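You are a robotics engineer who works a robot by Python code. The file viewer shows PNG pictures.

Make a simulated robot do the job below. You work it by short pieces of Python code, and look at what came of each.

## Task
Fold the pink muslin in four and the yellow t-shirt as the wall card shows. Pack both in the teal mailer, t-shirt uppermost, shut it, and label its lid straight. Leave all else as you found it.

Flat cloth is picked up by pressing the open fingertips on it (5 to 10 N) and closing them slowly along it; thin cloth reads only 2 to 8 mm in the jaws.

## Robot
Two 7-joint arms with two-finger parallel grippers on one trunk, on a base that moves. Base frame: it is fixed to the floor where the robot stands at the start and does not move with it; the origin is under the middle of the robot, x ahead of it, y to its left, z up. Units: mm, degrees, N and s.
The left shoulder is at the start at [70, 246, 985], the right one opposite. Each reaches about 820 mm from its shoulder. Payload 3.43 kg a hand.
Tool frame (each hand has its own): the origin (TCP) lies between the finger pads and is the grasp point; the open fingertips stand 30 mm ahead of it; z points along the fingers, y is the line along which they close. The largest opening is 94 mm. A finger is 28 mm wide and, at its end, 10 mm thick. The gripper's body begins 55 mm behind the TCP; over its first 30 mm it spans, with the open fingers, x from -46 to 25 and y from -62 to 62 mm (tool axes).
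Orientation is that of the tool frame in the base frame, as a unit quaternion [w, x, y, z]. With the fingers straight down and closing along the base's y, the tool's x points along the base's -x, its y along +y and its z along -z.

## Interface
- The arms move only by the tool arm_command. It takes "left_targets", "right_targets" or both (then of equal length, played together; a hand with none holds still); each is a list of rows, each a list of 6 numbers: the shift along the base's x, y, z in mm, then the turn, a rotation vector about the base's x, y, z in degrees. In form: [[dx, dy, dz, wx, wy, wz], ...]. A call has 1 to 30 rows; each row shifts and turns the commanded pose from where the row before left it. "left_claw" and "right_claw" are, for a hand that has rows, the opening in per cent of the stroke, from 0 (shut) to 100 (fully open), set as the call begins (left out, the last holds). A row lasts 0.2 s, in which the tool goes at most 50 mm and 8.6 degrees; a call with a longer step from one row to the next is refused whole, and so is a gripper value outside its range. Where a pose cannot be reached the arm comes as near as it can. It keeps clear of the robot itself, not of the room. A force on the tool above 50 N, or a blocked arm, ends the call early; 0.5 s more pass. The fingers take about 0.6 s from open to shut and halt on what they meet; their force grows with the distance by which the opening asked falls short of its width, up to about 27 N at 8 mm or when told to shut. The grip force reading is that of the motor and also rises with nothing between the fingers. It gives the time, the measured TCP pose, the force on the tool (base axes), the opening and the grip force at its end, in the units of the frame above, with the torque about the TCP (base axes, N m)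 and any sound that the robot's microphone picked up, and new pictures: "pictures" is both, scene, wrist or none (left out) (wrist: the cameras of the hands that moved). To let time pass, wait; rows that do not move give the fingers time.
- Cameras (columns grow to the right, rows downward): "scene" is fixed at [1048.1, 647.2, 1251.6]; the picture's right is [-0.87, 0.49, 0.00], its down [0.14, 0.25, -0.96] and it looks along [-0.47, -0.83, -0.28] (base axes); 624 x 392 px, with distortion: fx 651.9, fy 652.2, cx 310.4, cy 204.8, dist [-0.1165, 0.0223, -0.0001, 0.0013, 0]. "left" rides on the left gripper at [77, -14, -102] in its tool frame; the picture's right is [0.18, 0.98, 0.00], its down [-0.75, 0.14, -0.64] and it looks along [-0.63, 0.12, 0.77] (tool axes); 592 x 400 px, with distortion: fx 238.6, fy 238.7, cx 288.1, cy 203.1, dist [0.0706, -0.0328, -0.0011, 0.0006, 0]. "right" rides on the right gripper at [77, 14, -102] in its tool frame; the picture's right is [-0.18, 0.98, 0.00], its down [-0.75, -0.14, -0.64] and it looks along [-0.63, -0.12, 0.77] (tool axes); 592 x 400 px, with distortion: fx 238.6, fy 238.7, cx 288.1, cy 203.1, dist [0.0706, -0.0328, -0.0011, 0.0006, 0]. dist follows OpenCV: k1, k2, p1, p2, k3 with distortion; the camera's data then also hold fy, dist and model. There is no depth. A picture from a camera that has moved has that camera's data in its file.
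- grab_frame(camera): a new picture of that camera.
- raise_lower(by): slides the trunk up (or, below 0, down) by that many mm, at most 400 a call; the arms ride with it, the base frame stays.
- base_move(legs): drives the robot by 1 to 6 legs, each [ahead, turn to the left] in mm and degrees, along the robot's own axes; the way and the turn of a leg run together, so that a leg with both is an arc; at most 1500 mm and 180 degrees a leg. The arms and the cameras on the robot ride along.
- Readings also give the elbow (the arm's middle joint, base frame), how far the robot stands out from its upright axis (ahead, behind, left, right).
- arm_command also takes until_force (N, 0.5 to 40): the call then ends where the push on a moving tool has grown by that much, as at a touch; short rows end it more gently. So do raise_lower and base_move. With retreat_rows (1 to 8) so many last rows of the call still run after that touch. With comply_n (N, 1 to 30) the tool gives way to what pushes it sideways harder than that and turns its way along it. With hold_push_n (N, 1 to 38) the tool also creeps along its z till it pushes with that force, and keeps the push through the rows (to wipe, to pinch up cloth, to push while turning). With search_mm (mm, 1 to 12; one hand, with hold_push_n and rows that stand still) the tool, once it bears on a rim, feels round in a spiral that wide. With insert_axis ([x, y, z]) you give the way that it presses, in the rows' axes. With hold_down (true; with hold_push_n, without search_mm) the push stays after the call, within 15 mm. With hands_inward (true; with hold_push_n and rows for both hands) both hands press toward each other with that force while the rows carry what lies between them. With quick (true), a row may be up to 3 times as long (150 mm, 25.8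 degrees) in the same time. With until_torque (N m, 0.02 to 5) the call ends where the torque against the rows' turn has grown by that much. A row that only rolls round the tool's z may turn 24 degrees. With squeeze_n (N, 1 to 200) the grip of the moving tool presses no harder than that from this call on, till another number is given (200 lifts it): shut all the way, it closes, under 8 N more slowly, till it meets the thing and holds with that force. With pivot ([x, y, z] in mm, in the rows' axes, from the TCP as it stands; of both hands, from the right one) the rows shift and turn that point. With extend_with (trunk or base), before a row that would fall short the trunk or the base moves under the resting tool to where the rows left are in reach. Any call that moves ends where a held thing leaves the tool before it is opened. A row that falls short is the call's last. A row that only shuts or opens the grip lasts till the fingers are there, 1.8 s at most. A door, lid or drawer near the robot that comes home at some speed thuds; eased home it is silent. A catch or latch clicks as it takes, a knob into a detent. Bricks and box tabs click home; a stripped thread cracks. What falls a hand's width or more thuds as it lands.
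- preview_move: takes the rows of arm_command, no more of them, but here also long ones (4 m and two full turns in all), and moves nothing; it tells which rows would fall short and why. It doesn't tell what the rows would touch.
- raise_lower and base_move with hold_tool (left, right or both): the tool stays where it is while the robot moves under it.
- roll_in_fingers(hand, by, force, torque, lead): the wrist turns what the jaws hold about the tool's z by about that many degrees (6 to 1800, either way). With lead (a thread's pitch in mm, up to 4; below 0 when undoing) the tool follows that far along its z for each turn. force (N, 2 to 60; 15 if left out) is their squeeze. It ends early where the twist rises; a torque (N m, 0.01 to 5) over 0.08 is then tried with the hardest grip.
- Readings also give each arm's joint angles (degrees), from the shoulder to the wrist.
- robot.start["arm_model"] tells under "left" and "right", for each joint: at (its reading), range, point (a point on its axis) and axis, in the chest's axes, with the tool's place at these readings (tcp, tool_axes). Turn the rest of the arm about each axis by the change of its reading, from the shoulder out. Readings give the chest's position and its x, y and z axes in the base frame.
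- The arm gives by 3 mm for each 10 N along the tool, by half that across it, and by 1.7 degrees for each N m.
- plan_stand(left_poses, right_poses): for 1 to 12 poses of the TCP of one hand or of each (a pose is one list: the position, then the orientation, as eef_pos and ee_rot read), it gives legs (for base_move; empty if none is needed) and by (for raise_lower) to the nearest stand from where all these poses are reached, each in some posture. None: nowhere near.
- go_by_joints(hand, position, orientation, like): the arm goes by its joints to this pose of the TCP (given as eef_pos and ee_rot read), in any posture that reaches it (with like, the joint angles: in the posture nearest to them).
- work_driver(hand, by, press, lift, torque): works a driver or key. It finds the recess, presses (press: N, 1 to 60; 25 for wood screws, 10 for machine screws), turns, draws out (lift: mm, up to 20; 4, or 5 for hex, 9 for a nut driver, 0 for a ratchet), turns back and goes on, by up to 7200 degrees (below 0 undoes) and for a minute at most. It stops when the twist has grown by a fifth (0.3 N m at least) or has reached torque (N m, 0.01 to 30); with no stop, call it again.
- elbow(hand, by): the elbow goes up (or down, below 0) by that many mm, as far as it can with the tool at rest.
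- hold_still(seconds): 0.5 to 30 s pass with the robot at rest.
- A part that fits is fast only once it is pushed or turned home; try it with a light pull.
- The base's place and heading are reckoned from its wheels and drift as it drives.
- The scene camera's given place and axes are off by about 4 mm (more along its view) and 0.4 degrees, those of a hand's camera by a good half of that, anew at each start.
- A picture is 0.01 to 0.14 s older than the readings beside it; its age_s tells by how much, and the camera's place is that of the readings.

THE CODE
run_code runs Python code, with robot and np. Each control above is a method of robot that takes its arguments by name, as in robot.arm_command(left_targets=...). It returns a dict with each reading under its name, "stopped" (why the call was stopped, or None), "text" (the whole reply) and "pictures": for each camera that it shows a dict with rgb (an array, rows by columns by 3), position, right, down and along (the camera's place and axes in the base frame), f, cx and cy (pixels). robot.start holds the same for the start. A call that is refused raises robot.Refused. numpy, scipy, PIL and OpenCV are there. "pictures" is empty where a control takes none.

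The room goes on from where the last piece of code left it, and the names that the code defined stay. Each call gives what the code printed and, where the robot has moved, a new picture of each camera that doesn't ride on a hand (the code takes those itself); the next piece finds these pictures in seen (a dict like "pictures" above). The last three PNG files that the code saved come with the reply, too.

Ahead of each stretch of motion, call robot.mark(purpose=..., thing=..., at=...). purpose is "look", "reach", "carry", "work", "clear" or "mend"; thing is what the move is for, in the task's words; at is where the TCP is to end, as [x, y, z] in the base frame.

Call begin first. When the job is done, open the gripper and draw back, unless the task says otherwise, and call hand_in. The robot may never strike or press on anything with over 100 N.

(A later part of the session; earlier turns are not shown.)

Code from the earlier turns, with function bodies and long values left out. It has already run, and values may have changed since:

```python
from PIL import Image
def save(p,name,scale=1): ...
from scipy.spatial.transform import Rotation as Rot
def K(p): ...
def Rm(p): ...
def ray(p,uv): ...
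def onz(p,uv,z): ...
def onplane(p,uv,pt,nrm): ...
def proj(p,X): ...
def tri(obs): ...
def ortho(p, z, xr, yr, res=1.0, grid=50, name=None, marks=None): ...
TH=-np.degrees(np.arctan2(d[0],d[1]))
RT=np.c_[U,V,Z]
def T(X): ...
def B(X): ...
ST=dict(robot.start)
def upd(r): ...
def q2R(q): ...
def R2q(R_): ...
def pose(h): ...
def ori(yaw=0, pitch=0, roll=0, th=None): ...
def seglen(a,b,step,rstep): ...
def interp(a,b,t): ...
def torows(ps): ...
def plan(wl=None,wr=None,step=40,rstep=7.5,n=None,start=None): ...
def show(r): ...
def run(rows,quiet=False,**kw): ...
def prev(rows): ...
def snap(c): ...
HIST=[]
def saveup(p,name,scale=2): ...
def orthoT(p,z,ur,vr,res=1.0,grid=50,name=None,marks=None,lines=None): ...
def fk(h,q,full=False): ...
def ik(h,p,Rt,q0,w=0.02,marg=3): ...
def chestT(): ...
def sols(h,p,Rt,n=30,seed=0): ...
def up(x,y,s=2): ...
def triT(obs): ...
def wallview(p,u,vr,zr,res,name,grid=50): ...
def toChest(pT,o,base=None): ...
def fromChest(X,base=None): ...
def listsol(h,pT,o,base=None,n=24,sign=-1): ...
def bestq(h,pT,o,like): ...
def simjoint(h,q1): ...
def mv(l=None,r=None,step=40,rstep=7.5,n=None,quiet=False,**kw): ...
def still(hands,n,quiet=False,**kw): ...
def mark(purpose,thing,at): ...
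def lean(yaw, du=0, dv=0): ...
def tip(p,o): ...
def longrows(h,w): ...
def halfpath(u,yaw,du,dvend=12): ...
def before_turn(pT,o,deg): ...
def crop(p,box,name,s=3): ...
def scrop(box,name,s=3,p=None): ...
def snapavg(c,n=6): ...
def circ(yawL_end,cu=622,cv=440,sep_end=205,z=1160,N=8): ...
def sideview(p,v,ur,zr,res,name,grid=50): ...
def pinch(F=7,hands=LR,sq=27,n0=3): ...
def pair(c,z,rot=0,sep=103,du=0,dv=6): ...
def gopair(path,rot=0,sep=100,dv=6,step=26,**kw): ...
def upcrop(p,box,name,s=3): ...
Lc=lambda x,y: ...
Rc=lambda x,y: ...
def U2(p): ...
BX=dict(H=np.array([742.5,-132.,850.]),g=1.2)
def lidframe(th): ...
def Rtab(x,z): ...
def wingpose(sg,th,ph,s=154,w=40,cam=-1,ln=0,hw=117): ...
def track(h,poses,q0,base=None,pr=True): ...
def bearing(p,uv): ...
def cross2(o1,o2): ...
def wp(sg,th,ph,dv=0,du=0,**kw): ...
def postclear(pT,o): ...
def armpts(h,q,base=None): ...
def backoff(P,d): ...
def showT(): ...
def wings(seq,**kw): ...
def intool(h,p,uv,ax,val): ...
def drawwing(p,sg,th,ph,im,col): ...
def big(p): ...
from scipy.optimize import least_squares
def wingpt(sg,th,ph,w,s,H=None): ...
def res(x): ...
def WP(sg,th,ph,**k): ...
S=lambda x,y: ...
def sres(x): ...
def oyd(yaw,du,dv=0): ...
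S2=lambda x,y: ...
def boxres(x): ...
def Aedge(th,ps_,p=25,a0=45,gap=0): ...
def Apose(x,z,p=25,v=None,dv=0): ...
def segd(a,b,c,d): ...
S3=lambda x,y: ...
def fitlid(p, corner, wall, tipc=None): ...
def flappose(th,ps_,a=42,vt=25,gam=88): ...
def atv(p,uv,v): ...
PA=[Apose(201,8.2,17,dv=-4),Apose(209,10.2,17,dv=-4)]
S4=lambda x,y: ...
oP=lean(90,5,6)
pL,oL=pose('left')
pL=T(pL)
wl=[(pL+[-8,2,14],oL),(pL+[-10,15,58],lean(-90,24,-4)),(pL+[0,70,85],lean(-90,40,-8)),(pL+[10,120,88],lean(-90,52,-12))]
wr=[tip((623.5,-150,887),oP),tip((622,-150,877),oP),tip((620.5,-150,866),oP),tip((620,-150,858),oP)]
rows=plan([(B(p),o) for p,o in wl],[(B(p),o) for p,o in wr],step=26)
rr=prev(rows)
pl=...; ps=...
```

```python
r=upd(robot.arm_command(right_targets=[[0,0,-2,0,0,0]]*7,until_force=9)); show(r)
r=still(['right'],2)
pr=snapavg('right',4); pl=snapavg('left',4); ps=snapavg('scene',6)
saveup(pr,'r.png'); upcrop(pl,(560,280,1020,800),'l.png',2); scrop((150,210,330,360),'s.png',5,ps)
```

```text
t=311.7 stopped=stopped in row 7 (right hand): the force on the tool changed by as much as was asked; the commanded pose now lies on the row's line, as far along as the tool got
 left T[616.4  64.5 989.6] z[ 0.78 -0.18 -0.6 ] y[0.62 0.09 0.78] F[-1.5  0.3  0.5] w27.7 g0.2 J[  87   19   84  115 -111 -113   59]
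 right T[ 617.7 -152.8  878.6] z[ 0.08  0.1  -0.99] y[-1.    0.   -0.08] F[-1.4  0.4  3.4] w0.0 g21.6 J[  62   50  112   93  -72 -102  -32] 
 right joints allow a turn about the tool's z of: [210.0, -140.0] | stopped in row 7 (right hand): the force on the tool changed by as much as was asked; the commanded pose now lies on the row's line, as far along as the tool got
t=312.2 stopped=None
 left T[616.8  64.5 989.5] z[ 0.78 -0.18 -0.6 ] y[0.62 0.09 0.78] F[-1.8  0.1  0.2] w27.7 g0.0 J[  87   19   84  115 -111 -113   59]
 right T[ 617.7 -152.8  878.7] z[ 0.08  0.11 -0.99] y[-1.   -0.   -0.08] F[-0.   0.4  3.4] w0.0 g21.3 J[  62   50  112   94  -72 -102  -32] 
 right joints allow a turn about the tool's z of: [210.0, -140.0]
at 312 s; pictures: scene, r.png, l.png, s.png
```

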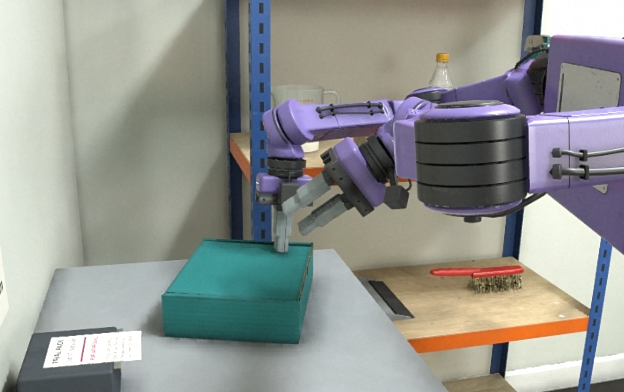

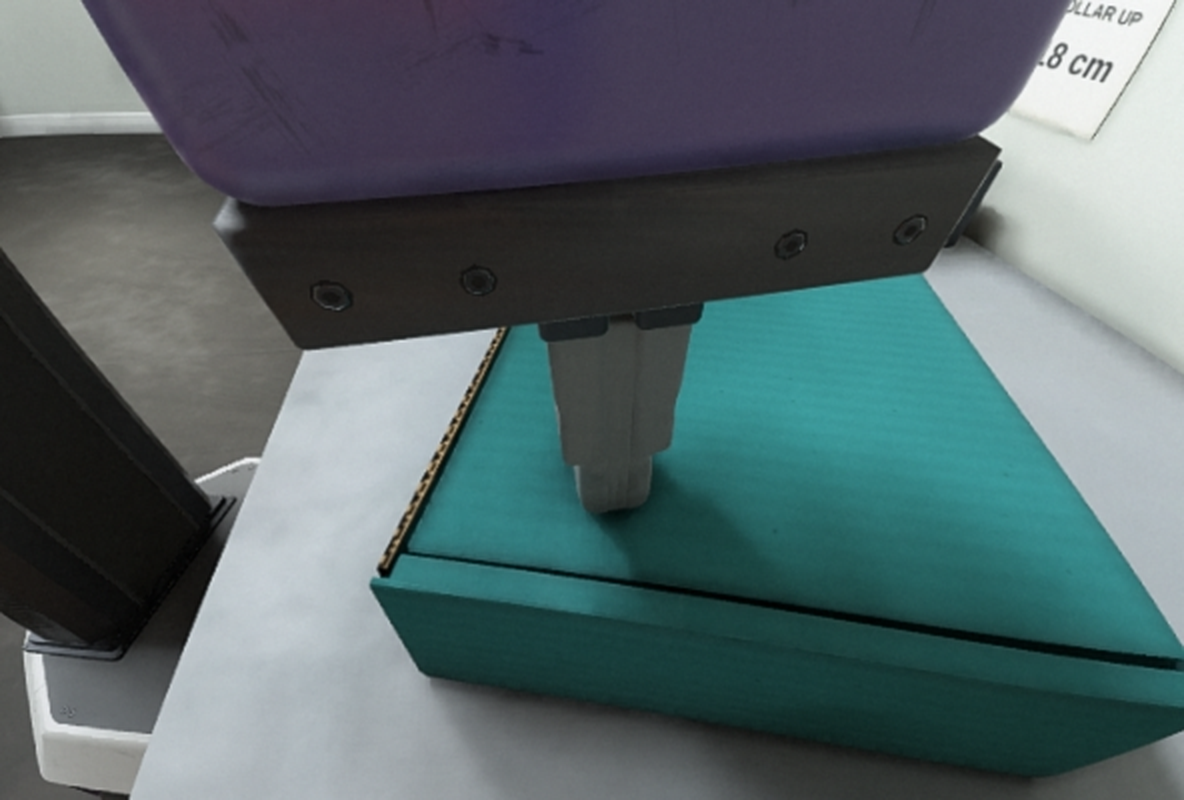

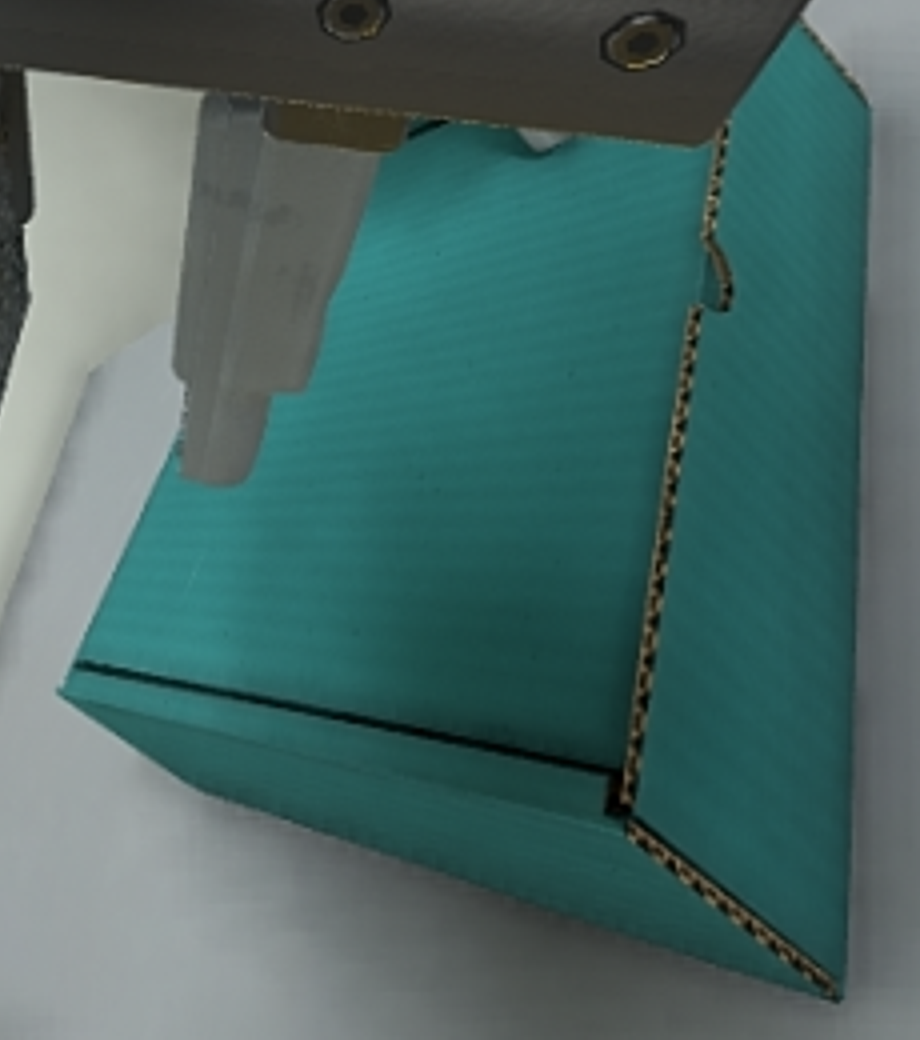

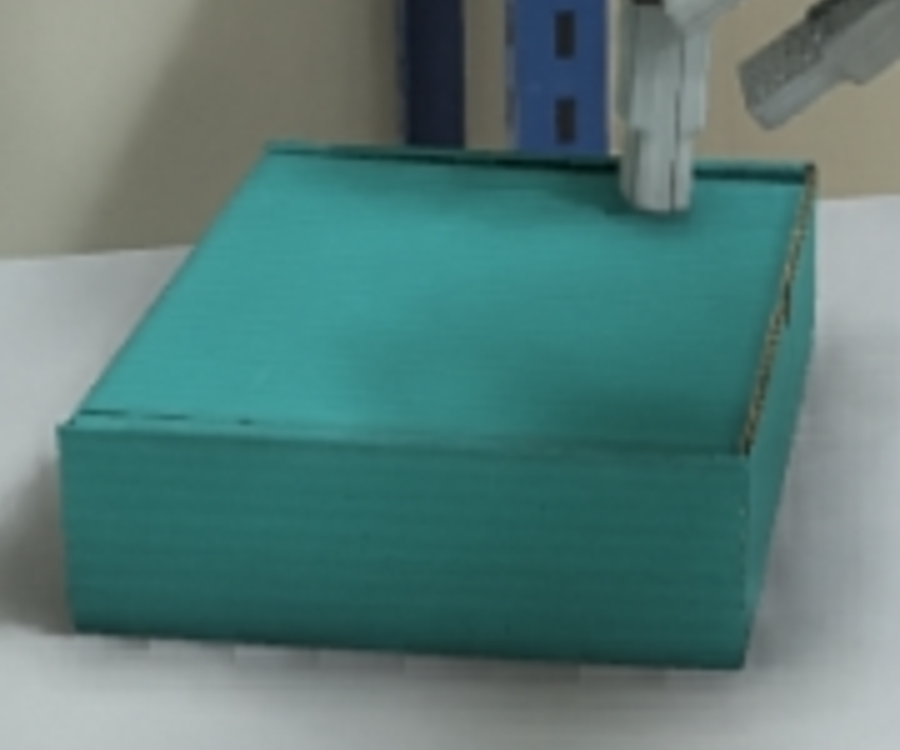

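```python
U_=lambda x,y: up(560+x/2,280+y/2)
def rectres(x,obs):
    Rz=Rot.from_euler('z',x[2],degrees=True); o=[]
    for p,(a,b,z),uv in obs: o+=list(proj(p,B(np.array([x[0],x[1],z])+Rz.apply([a,b,0]))[None])[0]-np.array(uv))
    return o
obs=[(pl,(102,129,849),U_(57,691)),(pl,(-102,129,849),U_(630,820)),(pl,(-102,129,780),U_(845,1000)),(pl,(102,129,780),U_(200,790)),(pl,(-102,-129,780),U_(872,108)),
     (pr,(-102,-129,849),up(371,582)),(pr,(-102,-129,780),up(423,675)),(pr,(102,-129,780),up(1042,777))]
s=least_squares(rectres,[685,-85,-19],args=(obs,)); print(s.x.round(1),np.round(s.fun,1)); BC=s.x.copy()
for i,(c,t,p) in enumerate(HIST):
    if c=='left' and t and t>249:
        X=B(np.array([[915,156,851.]])); d=(X[0]-p['position'])@np.array(p['along']); uv=proj(p,X)[0]
        if d>50 and 0<uv[0]<592 and 0<uv[1]<400: print(i,t,T(p['position']).round(),uv.round())
```

```text
[691.5 -84.  -17.5] [ 0.5 -0.2  0.7 -4.  -0.9 -3.1  0.7 -0.4 -0.5  0.5 -0.4 -2.2 -0.6 -2.2
 -0.2 -2.2]
144 249.5 [ 612.  -18. 1106.] [283. 202.]
146 251.3 [ 634.   23. 1103.] [316. 251.]
148 251.3 [ 634.   23. 1103.] [316. 251.]
151 253.4 [ 617.  132. 1100.] [381. 206.]
153 255.4 [ 643.  110. 1102.] [392. 188.]
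155 259.0 [488.  29. 896.] [330. 158.]
159 259.8 [488.  29. 894.] [331. 157.]
160 259.8 [488.  29. 894.] [331. 157.]
163 262.7 [ 562.  108. 1036.] [378. 162.]
165 266.3 [491.  27. 901.] [328. 160.]
168 267.2 [491.  26. 900.] [329. 159.]
170 267.2 [491.  26. 900.] [329. 159.]
171 269.8 [487.  28. 876.] [330. 160.]
174 271.6 [440. 135. 933.] [332. 132.]
at 312 s; pictures: none, as the robot has not moved
```

```python
ims=[]
for i in(151,163,174):
    p=HIST[i][2]; uv=proj(p,B(np.array([[915,156,851.]])))[0]; c=(np.array([591,399])-uv)
    im=Image.fromarray(U2(p)).resize((640,640),Image.BICUBIC,box=(c[0]-50,c[1]-50,c[0]+50,c[1]+50)); ims.append(np.asarray(im)); print(i,c)
Image.fromarray(np.hstack(ims[:2])).save('a.png')
a=orthoT(HIST[151][2],851,(830,1020),(80,230),0.3,20); b=orthoT(HIST[163][2],851,(830,1020),(80,230),0.3,20)
Image.fromarray(np.hstack([a,b])).save('b.png')
scrop((10,310,160,392),'s.png',7,ps)
```

```text
151 [209.78975257 193.42014306]
163 [212.51622923 236.86342344]
174 [259.02455284 267.20910238]
at 312 s; pictures: a.png, b.png, s.png
```

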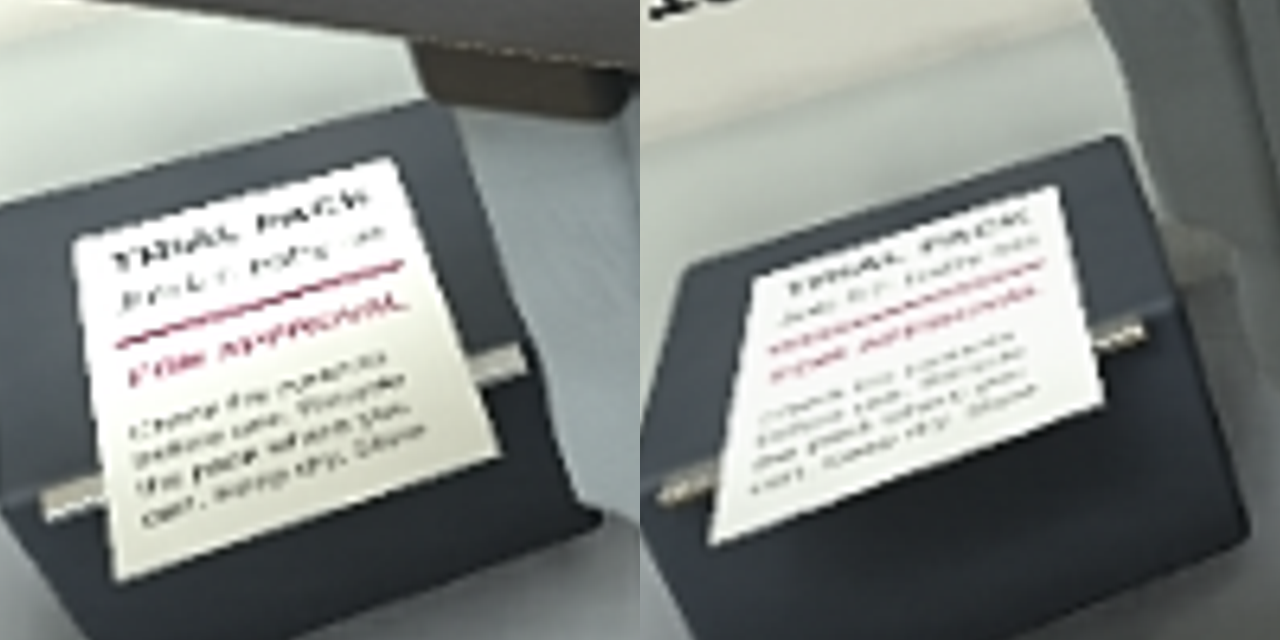

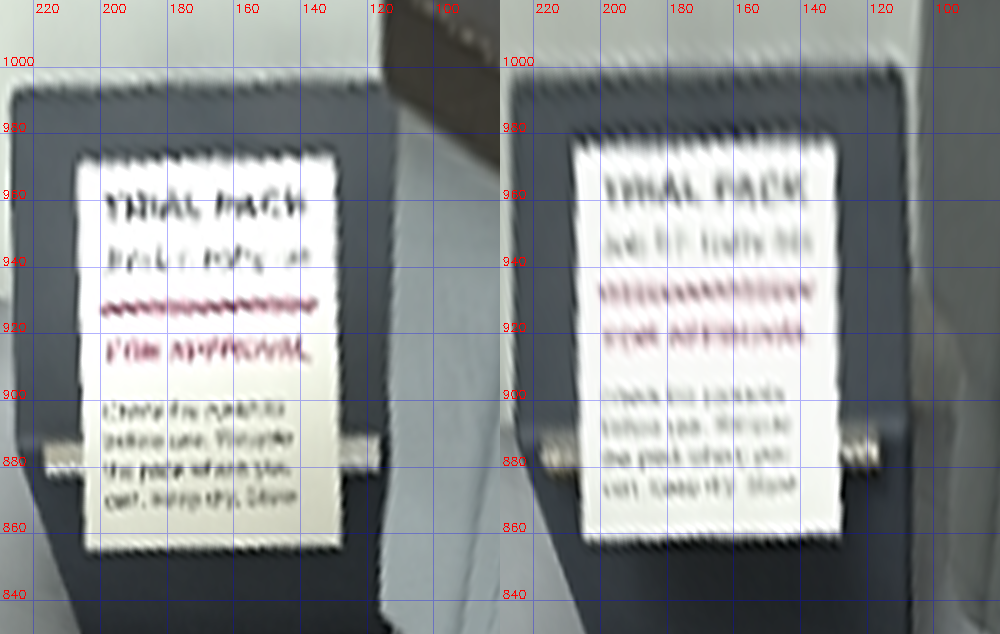

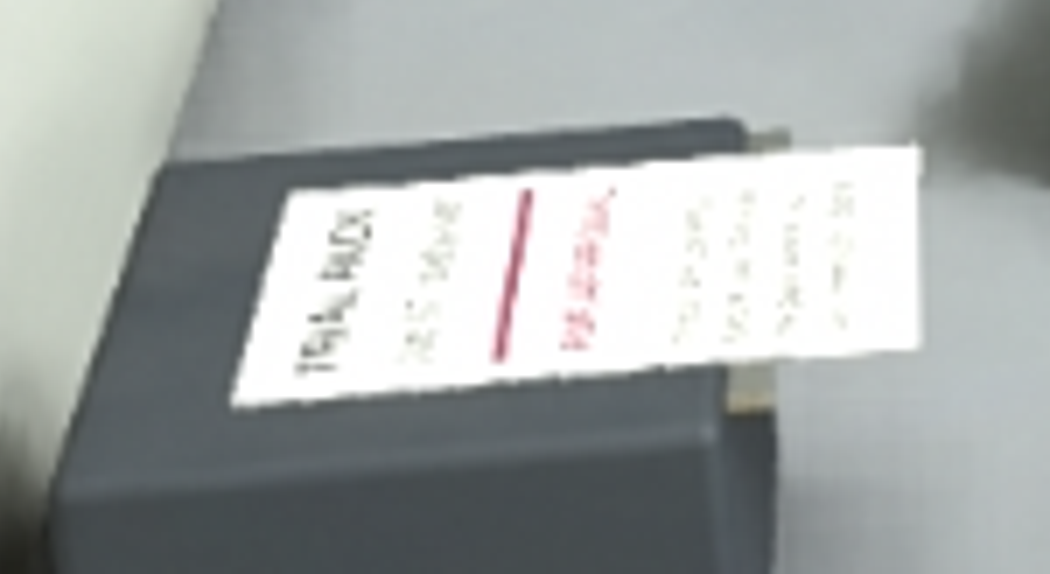

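```python
def ohz(yaw,down=0):
    # fingers pointing along table yaw, tilted down by `down`; closing axis upright, camera on the left
    return Rot.from_euler('z',TH+yaw,degrees=True)*Rot.from_euler('z',-TH,degrees=True)*lean(-90,90-down)
Rb=Rot.from_euler('z',BC[2],degrees=True)
def lidpt(a,b,z): return np.array([BC[0],BC[1],z])+Rb.apply([a,b,0])
path=[tip((740,170,900),ohz(0,15)),tip((825,166,854),ohz(1,3)),tip((869,166,852),ohz(1,3)),tip((790,160,885),ohz(0,3)),tip(lidpt(-44,0,900),ohz(BC[2]+0,15)),tip(lidpt(-44,0,864),ohz(BC[2],22)),tip(lidpt(-75,0,868),ohz(BC[2],22))]
prev({'left_targets':longrows('left',path)}); track('left',path,ST['left_joint angles']);
print((RT.T@ohz(1,3).as_matrix()).round(2))
```

```text
every row is in reach
   [711. 170. 908.] [  85   26   62  108 -141 -112   65] e0/0 elb [ 551.  465. 1115.] wr [528. 170. 957.]
   [795. 165. 856.] [  79   15   54   80 -155 -101   71] e0/0 elb [ 548.  412. 1083.] wr [605. 162. 866.]
   [839. 165. 854.] [  79   12   52   69 -157  -90   69] e0/0 elb [ 546.  395. 1083.] wr [649. 162. 864.]
   [760. 160. 887.] [  81   19   57   92 -153 -109   70] e0/0 elb [ 550.  431. 1093.] wr [570. 160. 896.]
   [622. -62. 908.] [  79   -8   67   83 -142 -103   54] e0/0 elb [ 518.  293. 1089.] wr [447.  -7. 957.]
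   [623. -62. 875.] [  78   -9   66   80 -140  -97   51] e0/0 elb [ 515.  292. 1082.] wr [455. -10. 946.]
   [593. -53. 879.] [  76   -8   68   86 -138 -105   54] e0/0 elb [ 516.  298. 1076.] wr [425.  -0. 950.]
[[-0.02  0.05  1.  ]
 [ 1.    0.    0.02]
 [ 0.    1.   -0.05]]
at 312 s; pictures: scene
```

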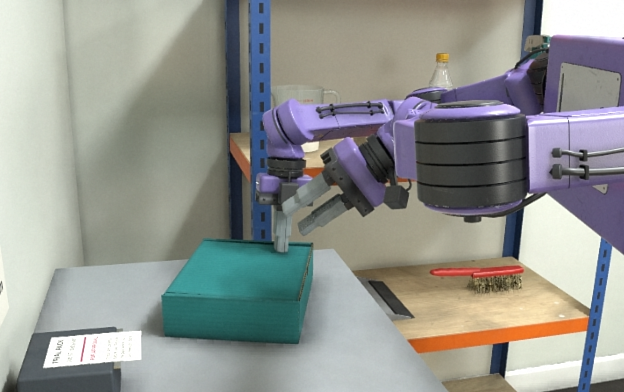

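```python
mark('reach','label on the dispenser',tip((869,166,852),ohz(1,3))[0])
oW=lean(78,5,6)
wl=[tip((740,165,905),ohz(-3,16)),tip((810,166,858),ohz(1,4)),tip((836,166,853),ohz(1,3))]
wr=[tip((622,-151,885),oP),tip((660,-168,908),lean(82,5,6)),tip((680,-175,912),oW)]
rows=plan([(B(p),o) for p,o in wl],[(B(p),o) for p,o in wr],step=34); rr=prev(rows)
if 'every row' in rr['text']:
    r=run(rows,left_claw=28); showT()
    pr=snapavg('right',4); ps=snapavg('scene',6); pl=snapavg('left',6)
    saveup(pl,'l.png'); saveup(pr,'r.png'); scrop((20,210,330,392),'s.png',3.8,ps)
```

```text
every row is in reach
t=314.6 stopped=None
 left T[806.  165.8 854.7] z[ 1.    0.02 -0.05] y[0.05 0.   1.  ] F[-1.1  1.6  0.5] w27.7 g0.0 J[  86    9   42   78 -146  -99   78]
 right T[ 676.5 -177.9  941.4] z[ 0.09  0.1  -0.99] y[-0.98  0.21 -0.06] F[-0.5  1.  -0.7] w0.0 g21.2 J[  73   42  111   77  -65 -110  -24] 
 left joints allow a turn about the tool's z of: [270.0, -100.0] | right joints allow a turn about the tool's z of: [200.0, -150.0]
  torque L [-0.137  0.044 -0.22 ] R [-0.133 -0.08  -0.01 ]
at 315 s; pictures: scene, l.png, r.png, s.png
```

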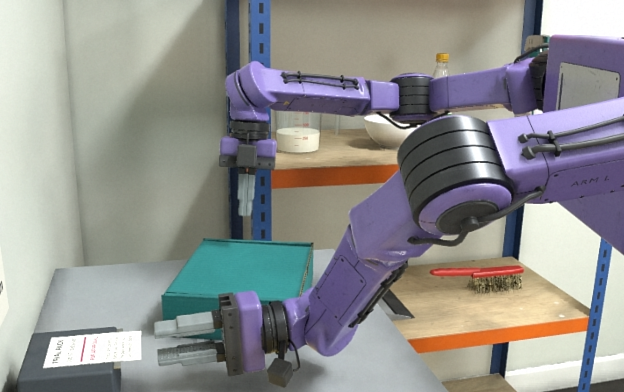

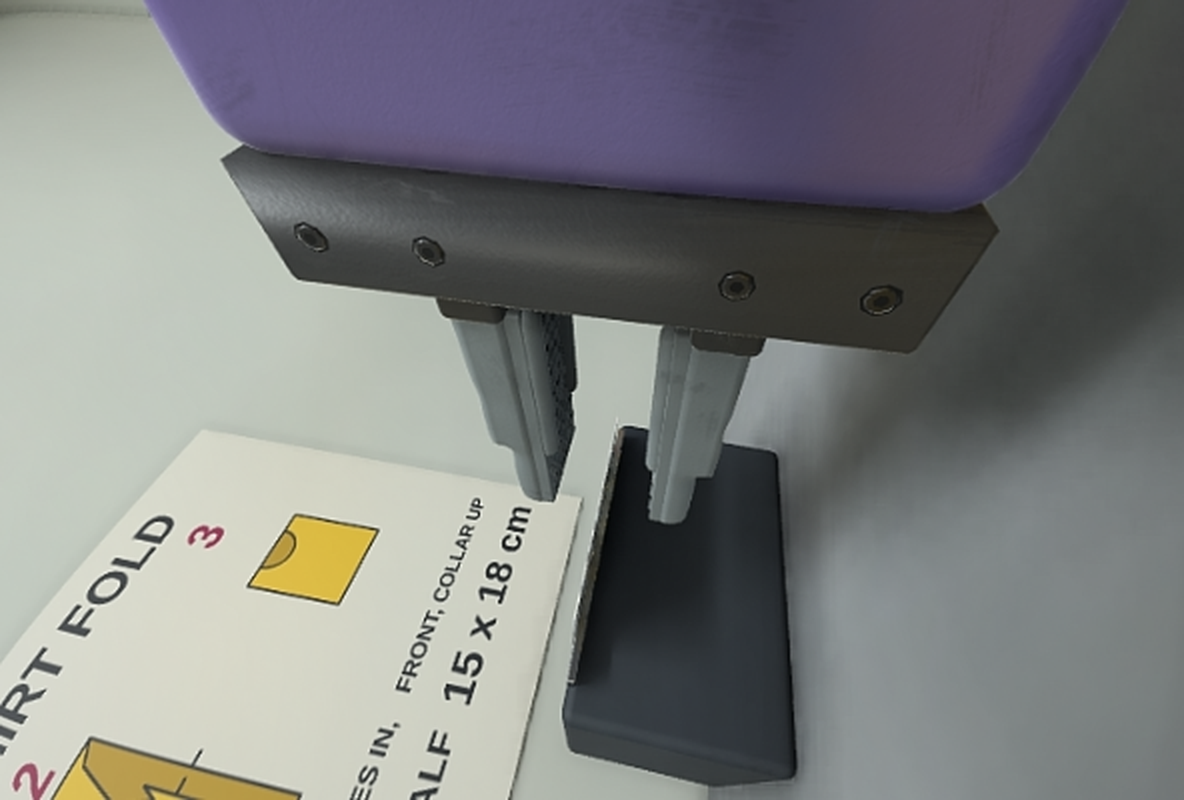

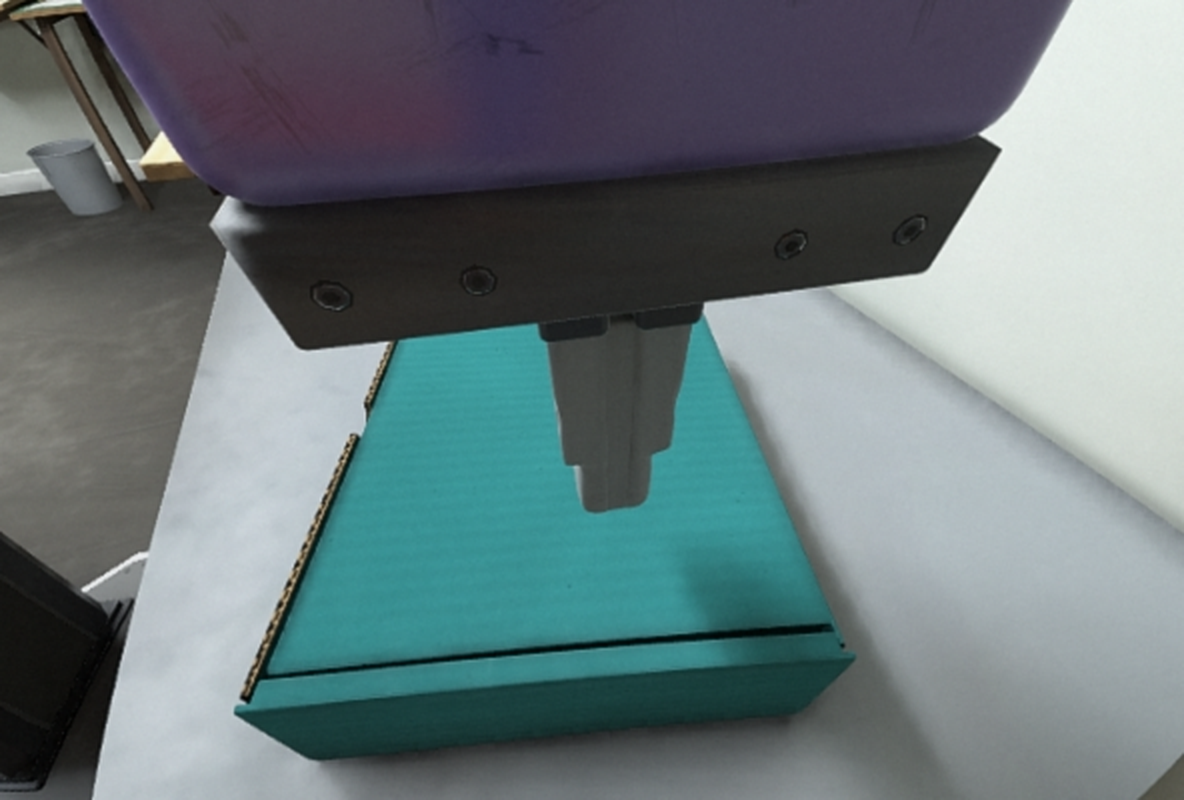

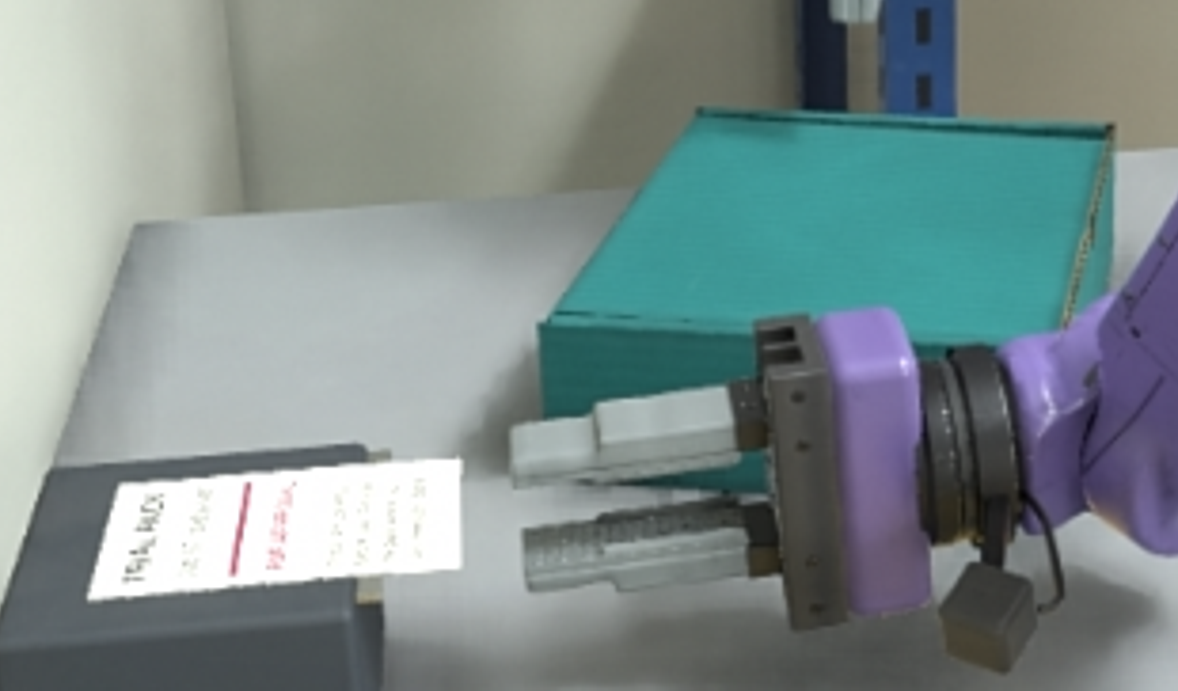

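```python
upcrop(pl,(540,390,680,720),'a.png',3.3)
for uv in[(617,418),(570,680)]:
    print([T(onplane(pl,up(*uv),B([u,0,0]),B([1,0,0])-B([0,0,0]))).round(1) for u in(854,858)])
p=HIST[151][2]
cr=lambda x,y: np.array([591,399])-(np.array([209.79,193.42])-50+np.array([x,y])/6.4-0.5)
print(triT([(p,cr(500,456)),(pl,up(617,418))]),triT([(p,cr(114,584)),(pl,up(570,680))]))
```

```text
[array([854. , 132.6, 854.6]), array([858. , 129.8, 854.9])]
[array([854. , 220.5, 852.2]), array([858. , 220. , 852.4])]
(array([855.3, 129.6, 853.9]), [2.0, 2.0]) (array([859.5, 212.8, 849.8]), [7.4, 7.4])
at 315 s; pictures: a.png
```

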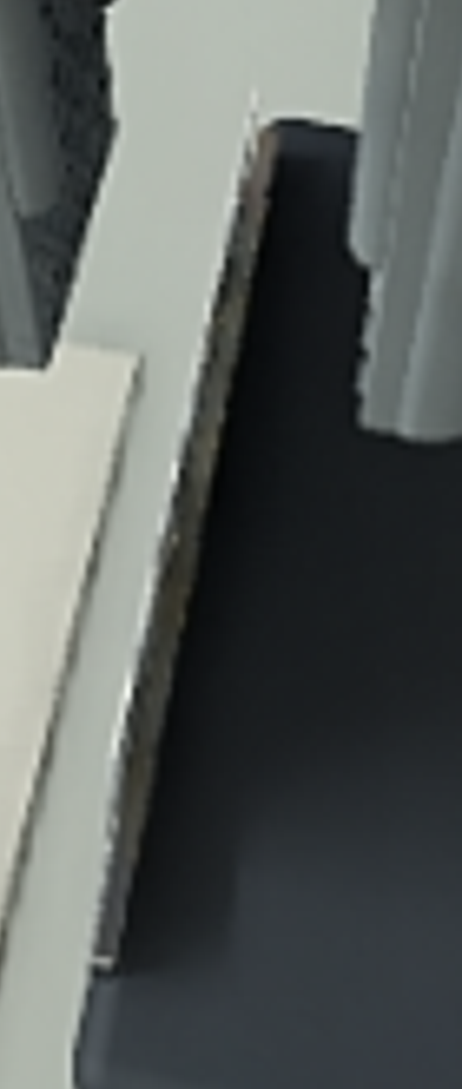

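```python
G=tip((868,166,853.3),ohz(1,2))
r=mv(l=[G],step=12,quiet=True)
r=still(['left'],3,left_claw=0); showT()
mark('carry','label to the lid of the teal mailer',tip(lidpt(-44,0,864),ohz(BC[2],22))[0])
d=B(np.array([-4.,0,2.5]))-B(np.zeros(3))
r=upd(robot.arm_command(left_targets=[list(d)+[0,0,0]]*5,until_force=8)); show(r); showT()
pl=snapavg('left',4); ps=snapavg('scene',6)
saveup(pl,'l.png'); scrop((10,270,250,392),'s.png',5,ps)
```

```text
t=316.6 stopped=None
 left T[838.7 164.3 856.8] z[ 1.    0.02 -0.02] y[0.02 0.   1.  ] F[-2.   3.1  4.3] w0.3 g27.0 J[  87    3   36   69 -145  -92   80]
 right T[ 676.  -178.1  941.1] z[ 0.09  0.1  -0.99] y[-0.97  0.22 -0.06] F[-0.2  0.6 -0.9] w0.0 g21.2 J[  73   42  111   77  -65 -110  -24] 
 left joints allow a turn about the tool's z of: [270.0, -100.0]
  torque L [-0.186 -0.293 -0.52 ] R [-0.081 -0.044  0.   ]
t=317.7 stopped=stopped in row 3 (left hand): the force on the tool changed by as much as was asked; the commanded pose now lies on the row's line, as far along as the tool got
 left T[836.4 164.8 857. ] z[ 1.    0.02 -0.03] y[0.03 0.   1.  ] F[-1.6  2.9  1.9] w0.3 g26.9 J[  87    4   36   70 -144  -92   80]
 right T[ 677.  -178.   940.7] z[ 0.09  0.1  -0.99] y[-0.97  0.22 -0.06] F[ 0.   1.  -0.6] w0.0 g21.6 J[  73   42  111   77  -65 -110  -24] 
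 left joints allow a turn about the tool's z of: [270.0, -100.0] | stopped in row 3 (left hand): the force on the tool changed by as much as was asked; the commanded pose now lies on the row's line, as far along as the tool got
  torque L [-0.184 -0.084 -0.34 ] R [-0.165 -0.006 -0.01 ]
at 318 s; pictures: scene, l.png, s.png
```

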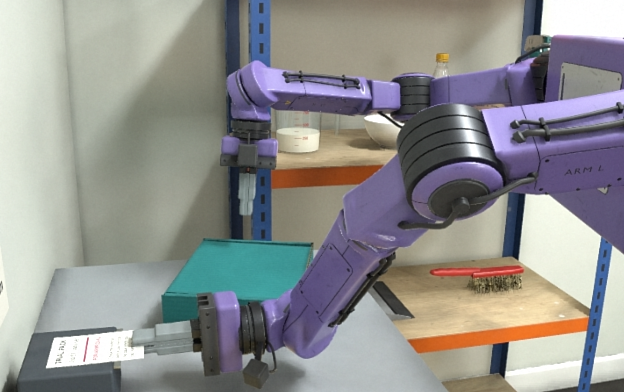

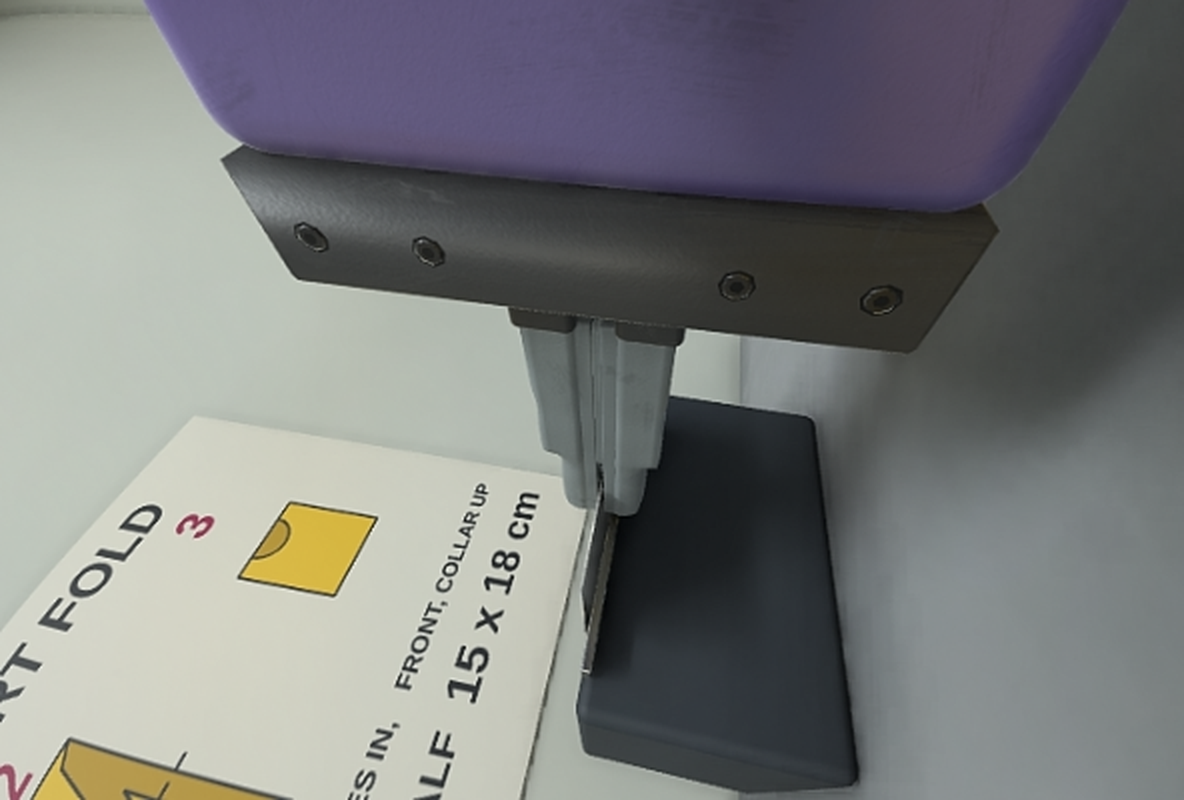

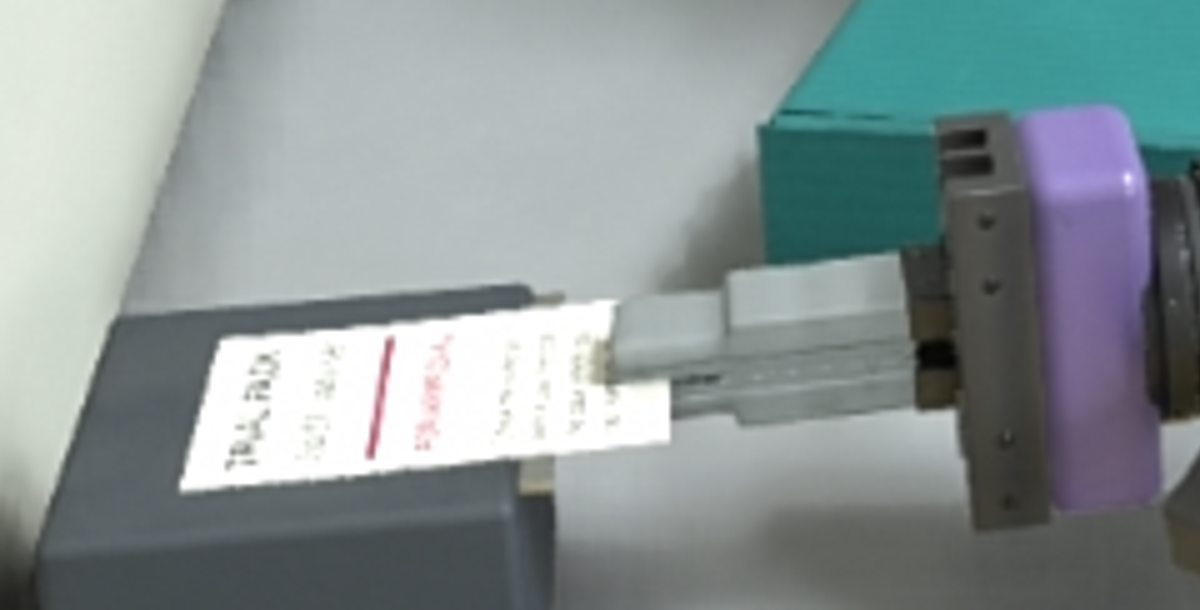

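```python
d=B(np.array([-4.5,0,3.5]))-B(np.zeros(3))
r=upd(robot.arm_command(left_targets=[list(d)+[0,0,0]]*5,until_force=12)); show(r); showT()
pl=snapavg('left',4); ps=snapavg('scene',6)
saveup(pl,'l.png'); scrop((10,270,250,392),'s.png',5,ps)
```

```text
t=319.4 stopped=None
 left T[813.6 164.5 872.8] z[ 1.    0.02 -0.04] y[ 0.04 -0.    1.  ] F[-1.3  2.  -0.5] w0.3 g27.0 J[  91    6   37   79 -142  -98   81]
 right T[ 676.6 -178.   940.9] z[ 0.09  0.1  -0.99] y[-0.97  0.22 -0.06] F[ 0.   1.  -0.4] w0.0 g21.7 J[  73   42  111   77  -65 -110  -24] 
 left joints allow a turn about the tool's z of: [180.0, -110.0]
  torque L [-0.14  -0.092 -0.28 ] R [-0.146 -0.     0.02 ]
at 319 s; pictures: scene, l.png, s.png
```

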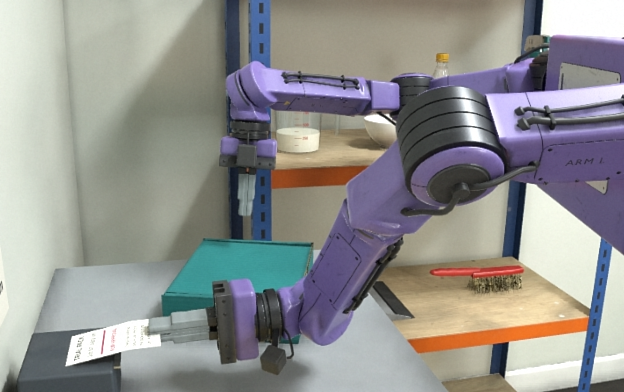

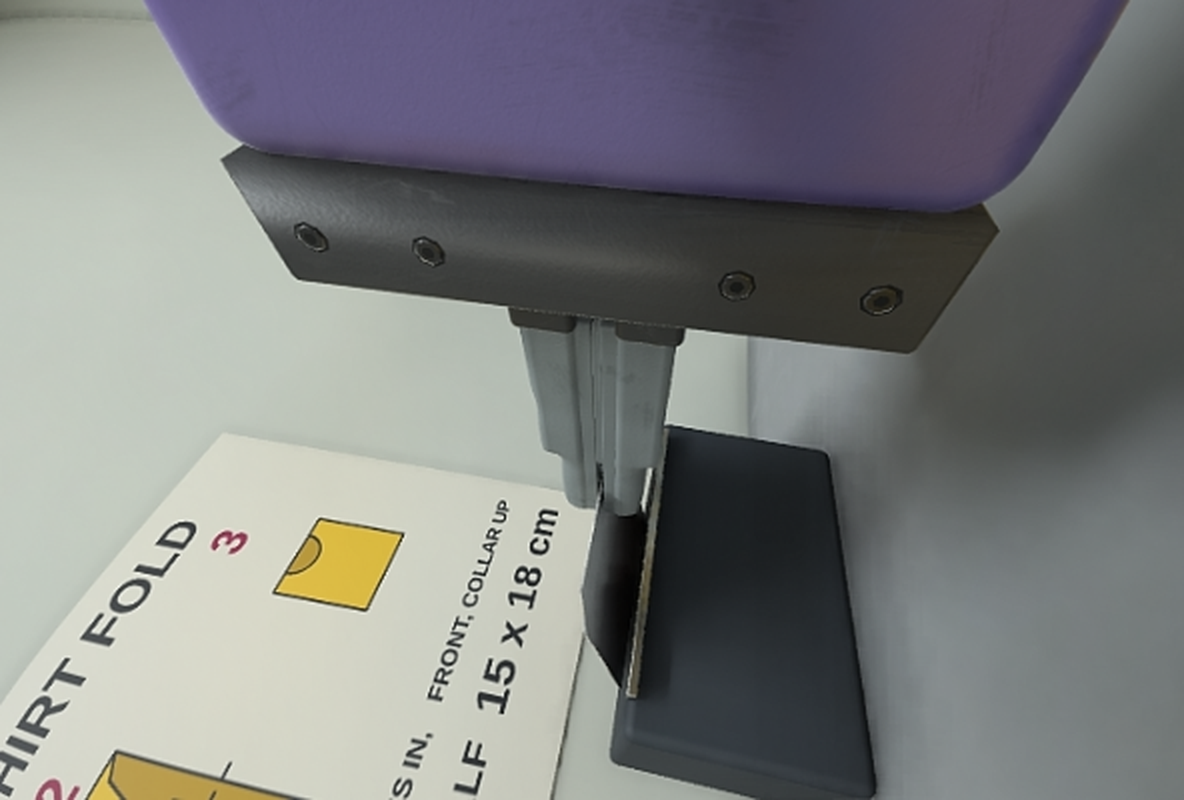

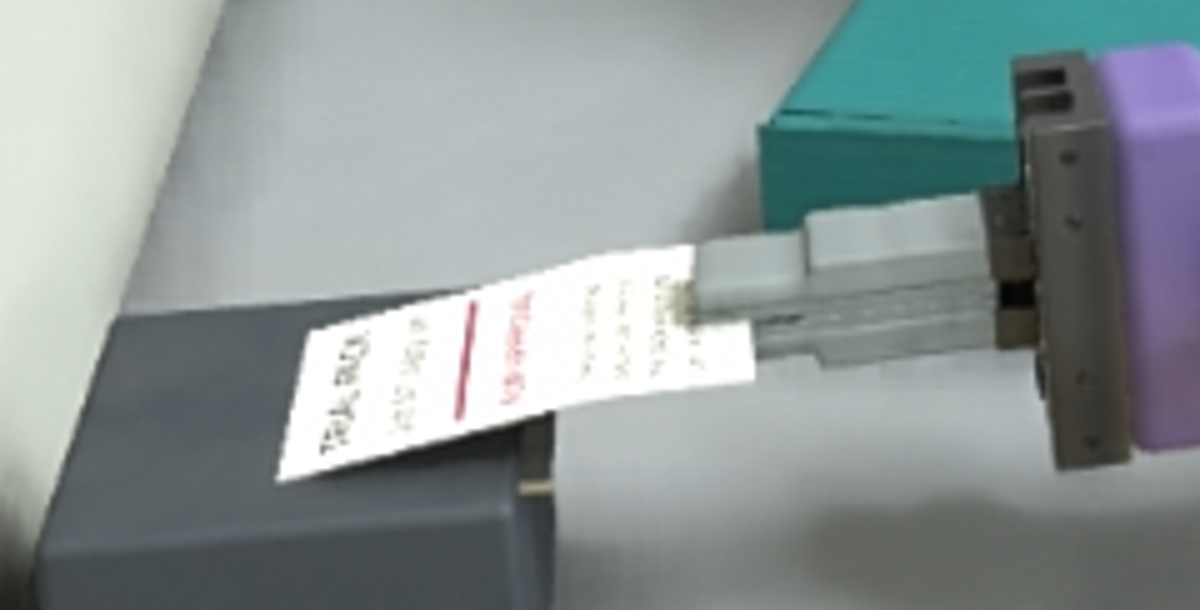

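```python
wl=[tip((828,160,915),ohz(0,2)),tip((770,85,935),ohz(-7,4)),tip(lidpt(-44,0,925),ohz(BC[2],8))]
rows=plan([(B(p),o) for p,o in wl],None,step=28); rr=prev(rows)
if 'every row' in rr['text']:
    r=run(rows); showT()
    pr=snapavg('right',6); ps=snapavg('scene',6); pl=snapavg('left',6)
    saveup(pl,'l.png'); saveup(pr,'r.png'); scrop((150,190,370,350),'s.png',5,ps)
```

```text
every row is in reach
t=322.3 stopped=None
 left T[621.3 -62.  929.5] z[ 0.94 -0.3  -0.13] y[ 0.12 -0.04  0.99] F[-2.1  3.6 -0.4] w0.3 g26.7 J[  93  -16   53   84 -131 -106   70]
 right T[ 676.7 -177.9  940.9] z[ 0.09  0.1  -0.99] y[-0.97  0.22 -0.06] F[-0.3  0.6 -0.8] w0.0 g21.5 J[  73   42  111   77  -65 -110  -24] 
 left joints allow a turn about the tool's z of: [50.0, -130.0]
  torque L [-0.206 -0.08  -0.41 ] R [-0.103 -0.04   0.   ]
at 322 s; pictures: scene, l.png, r.png, s.png
```

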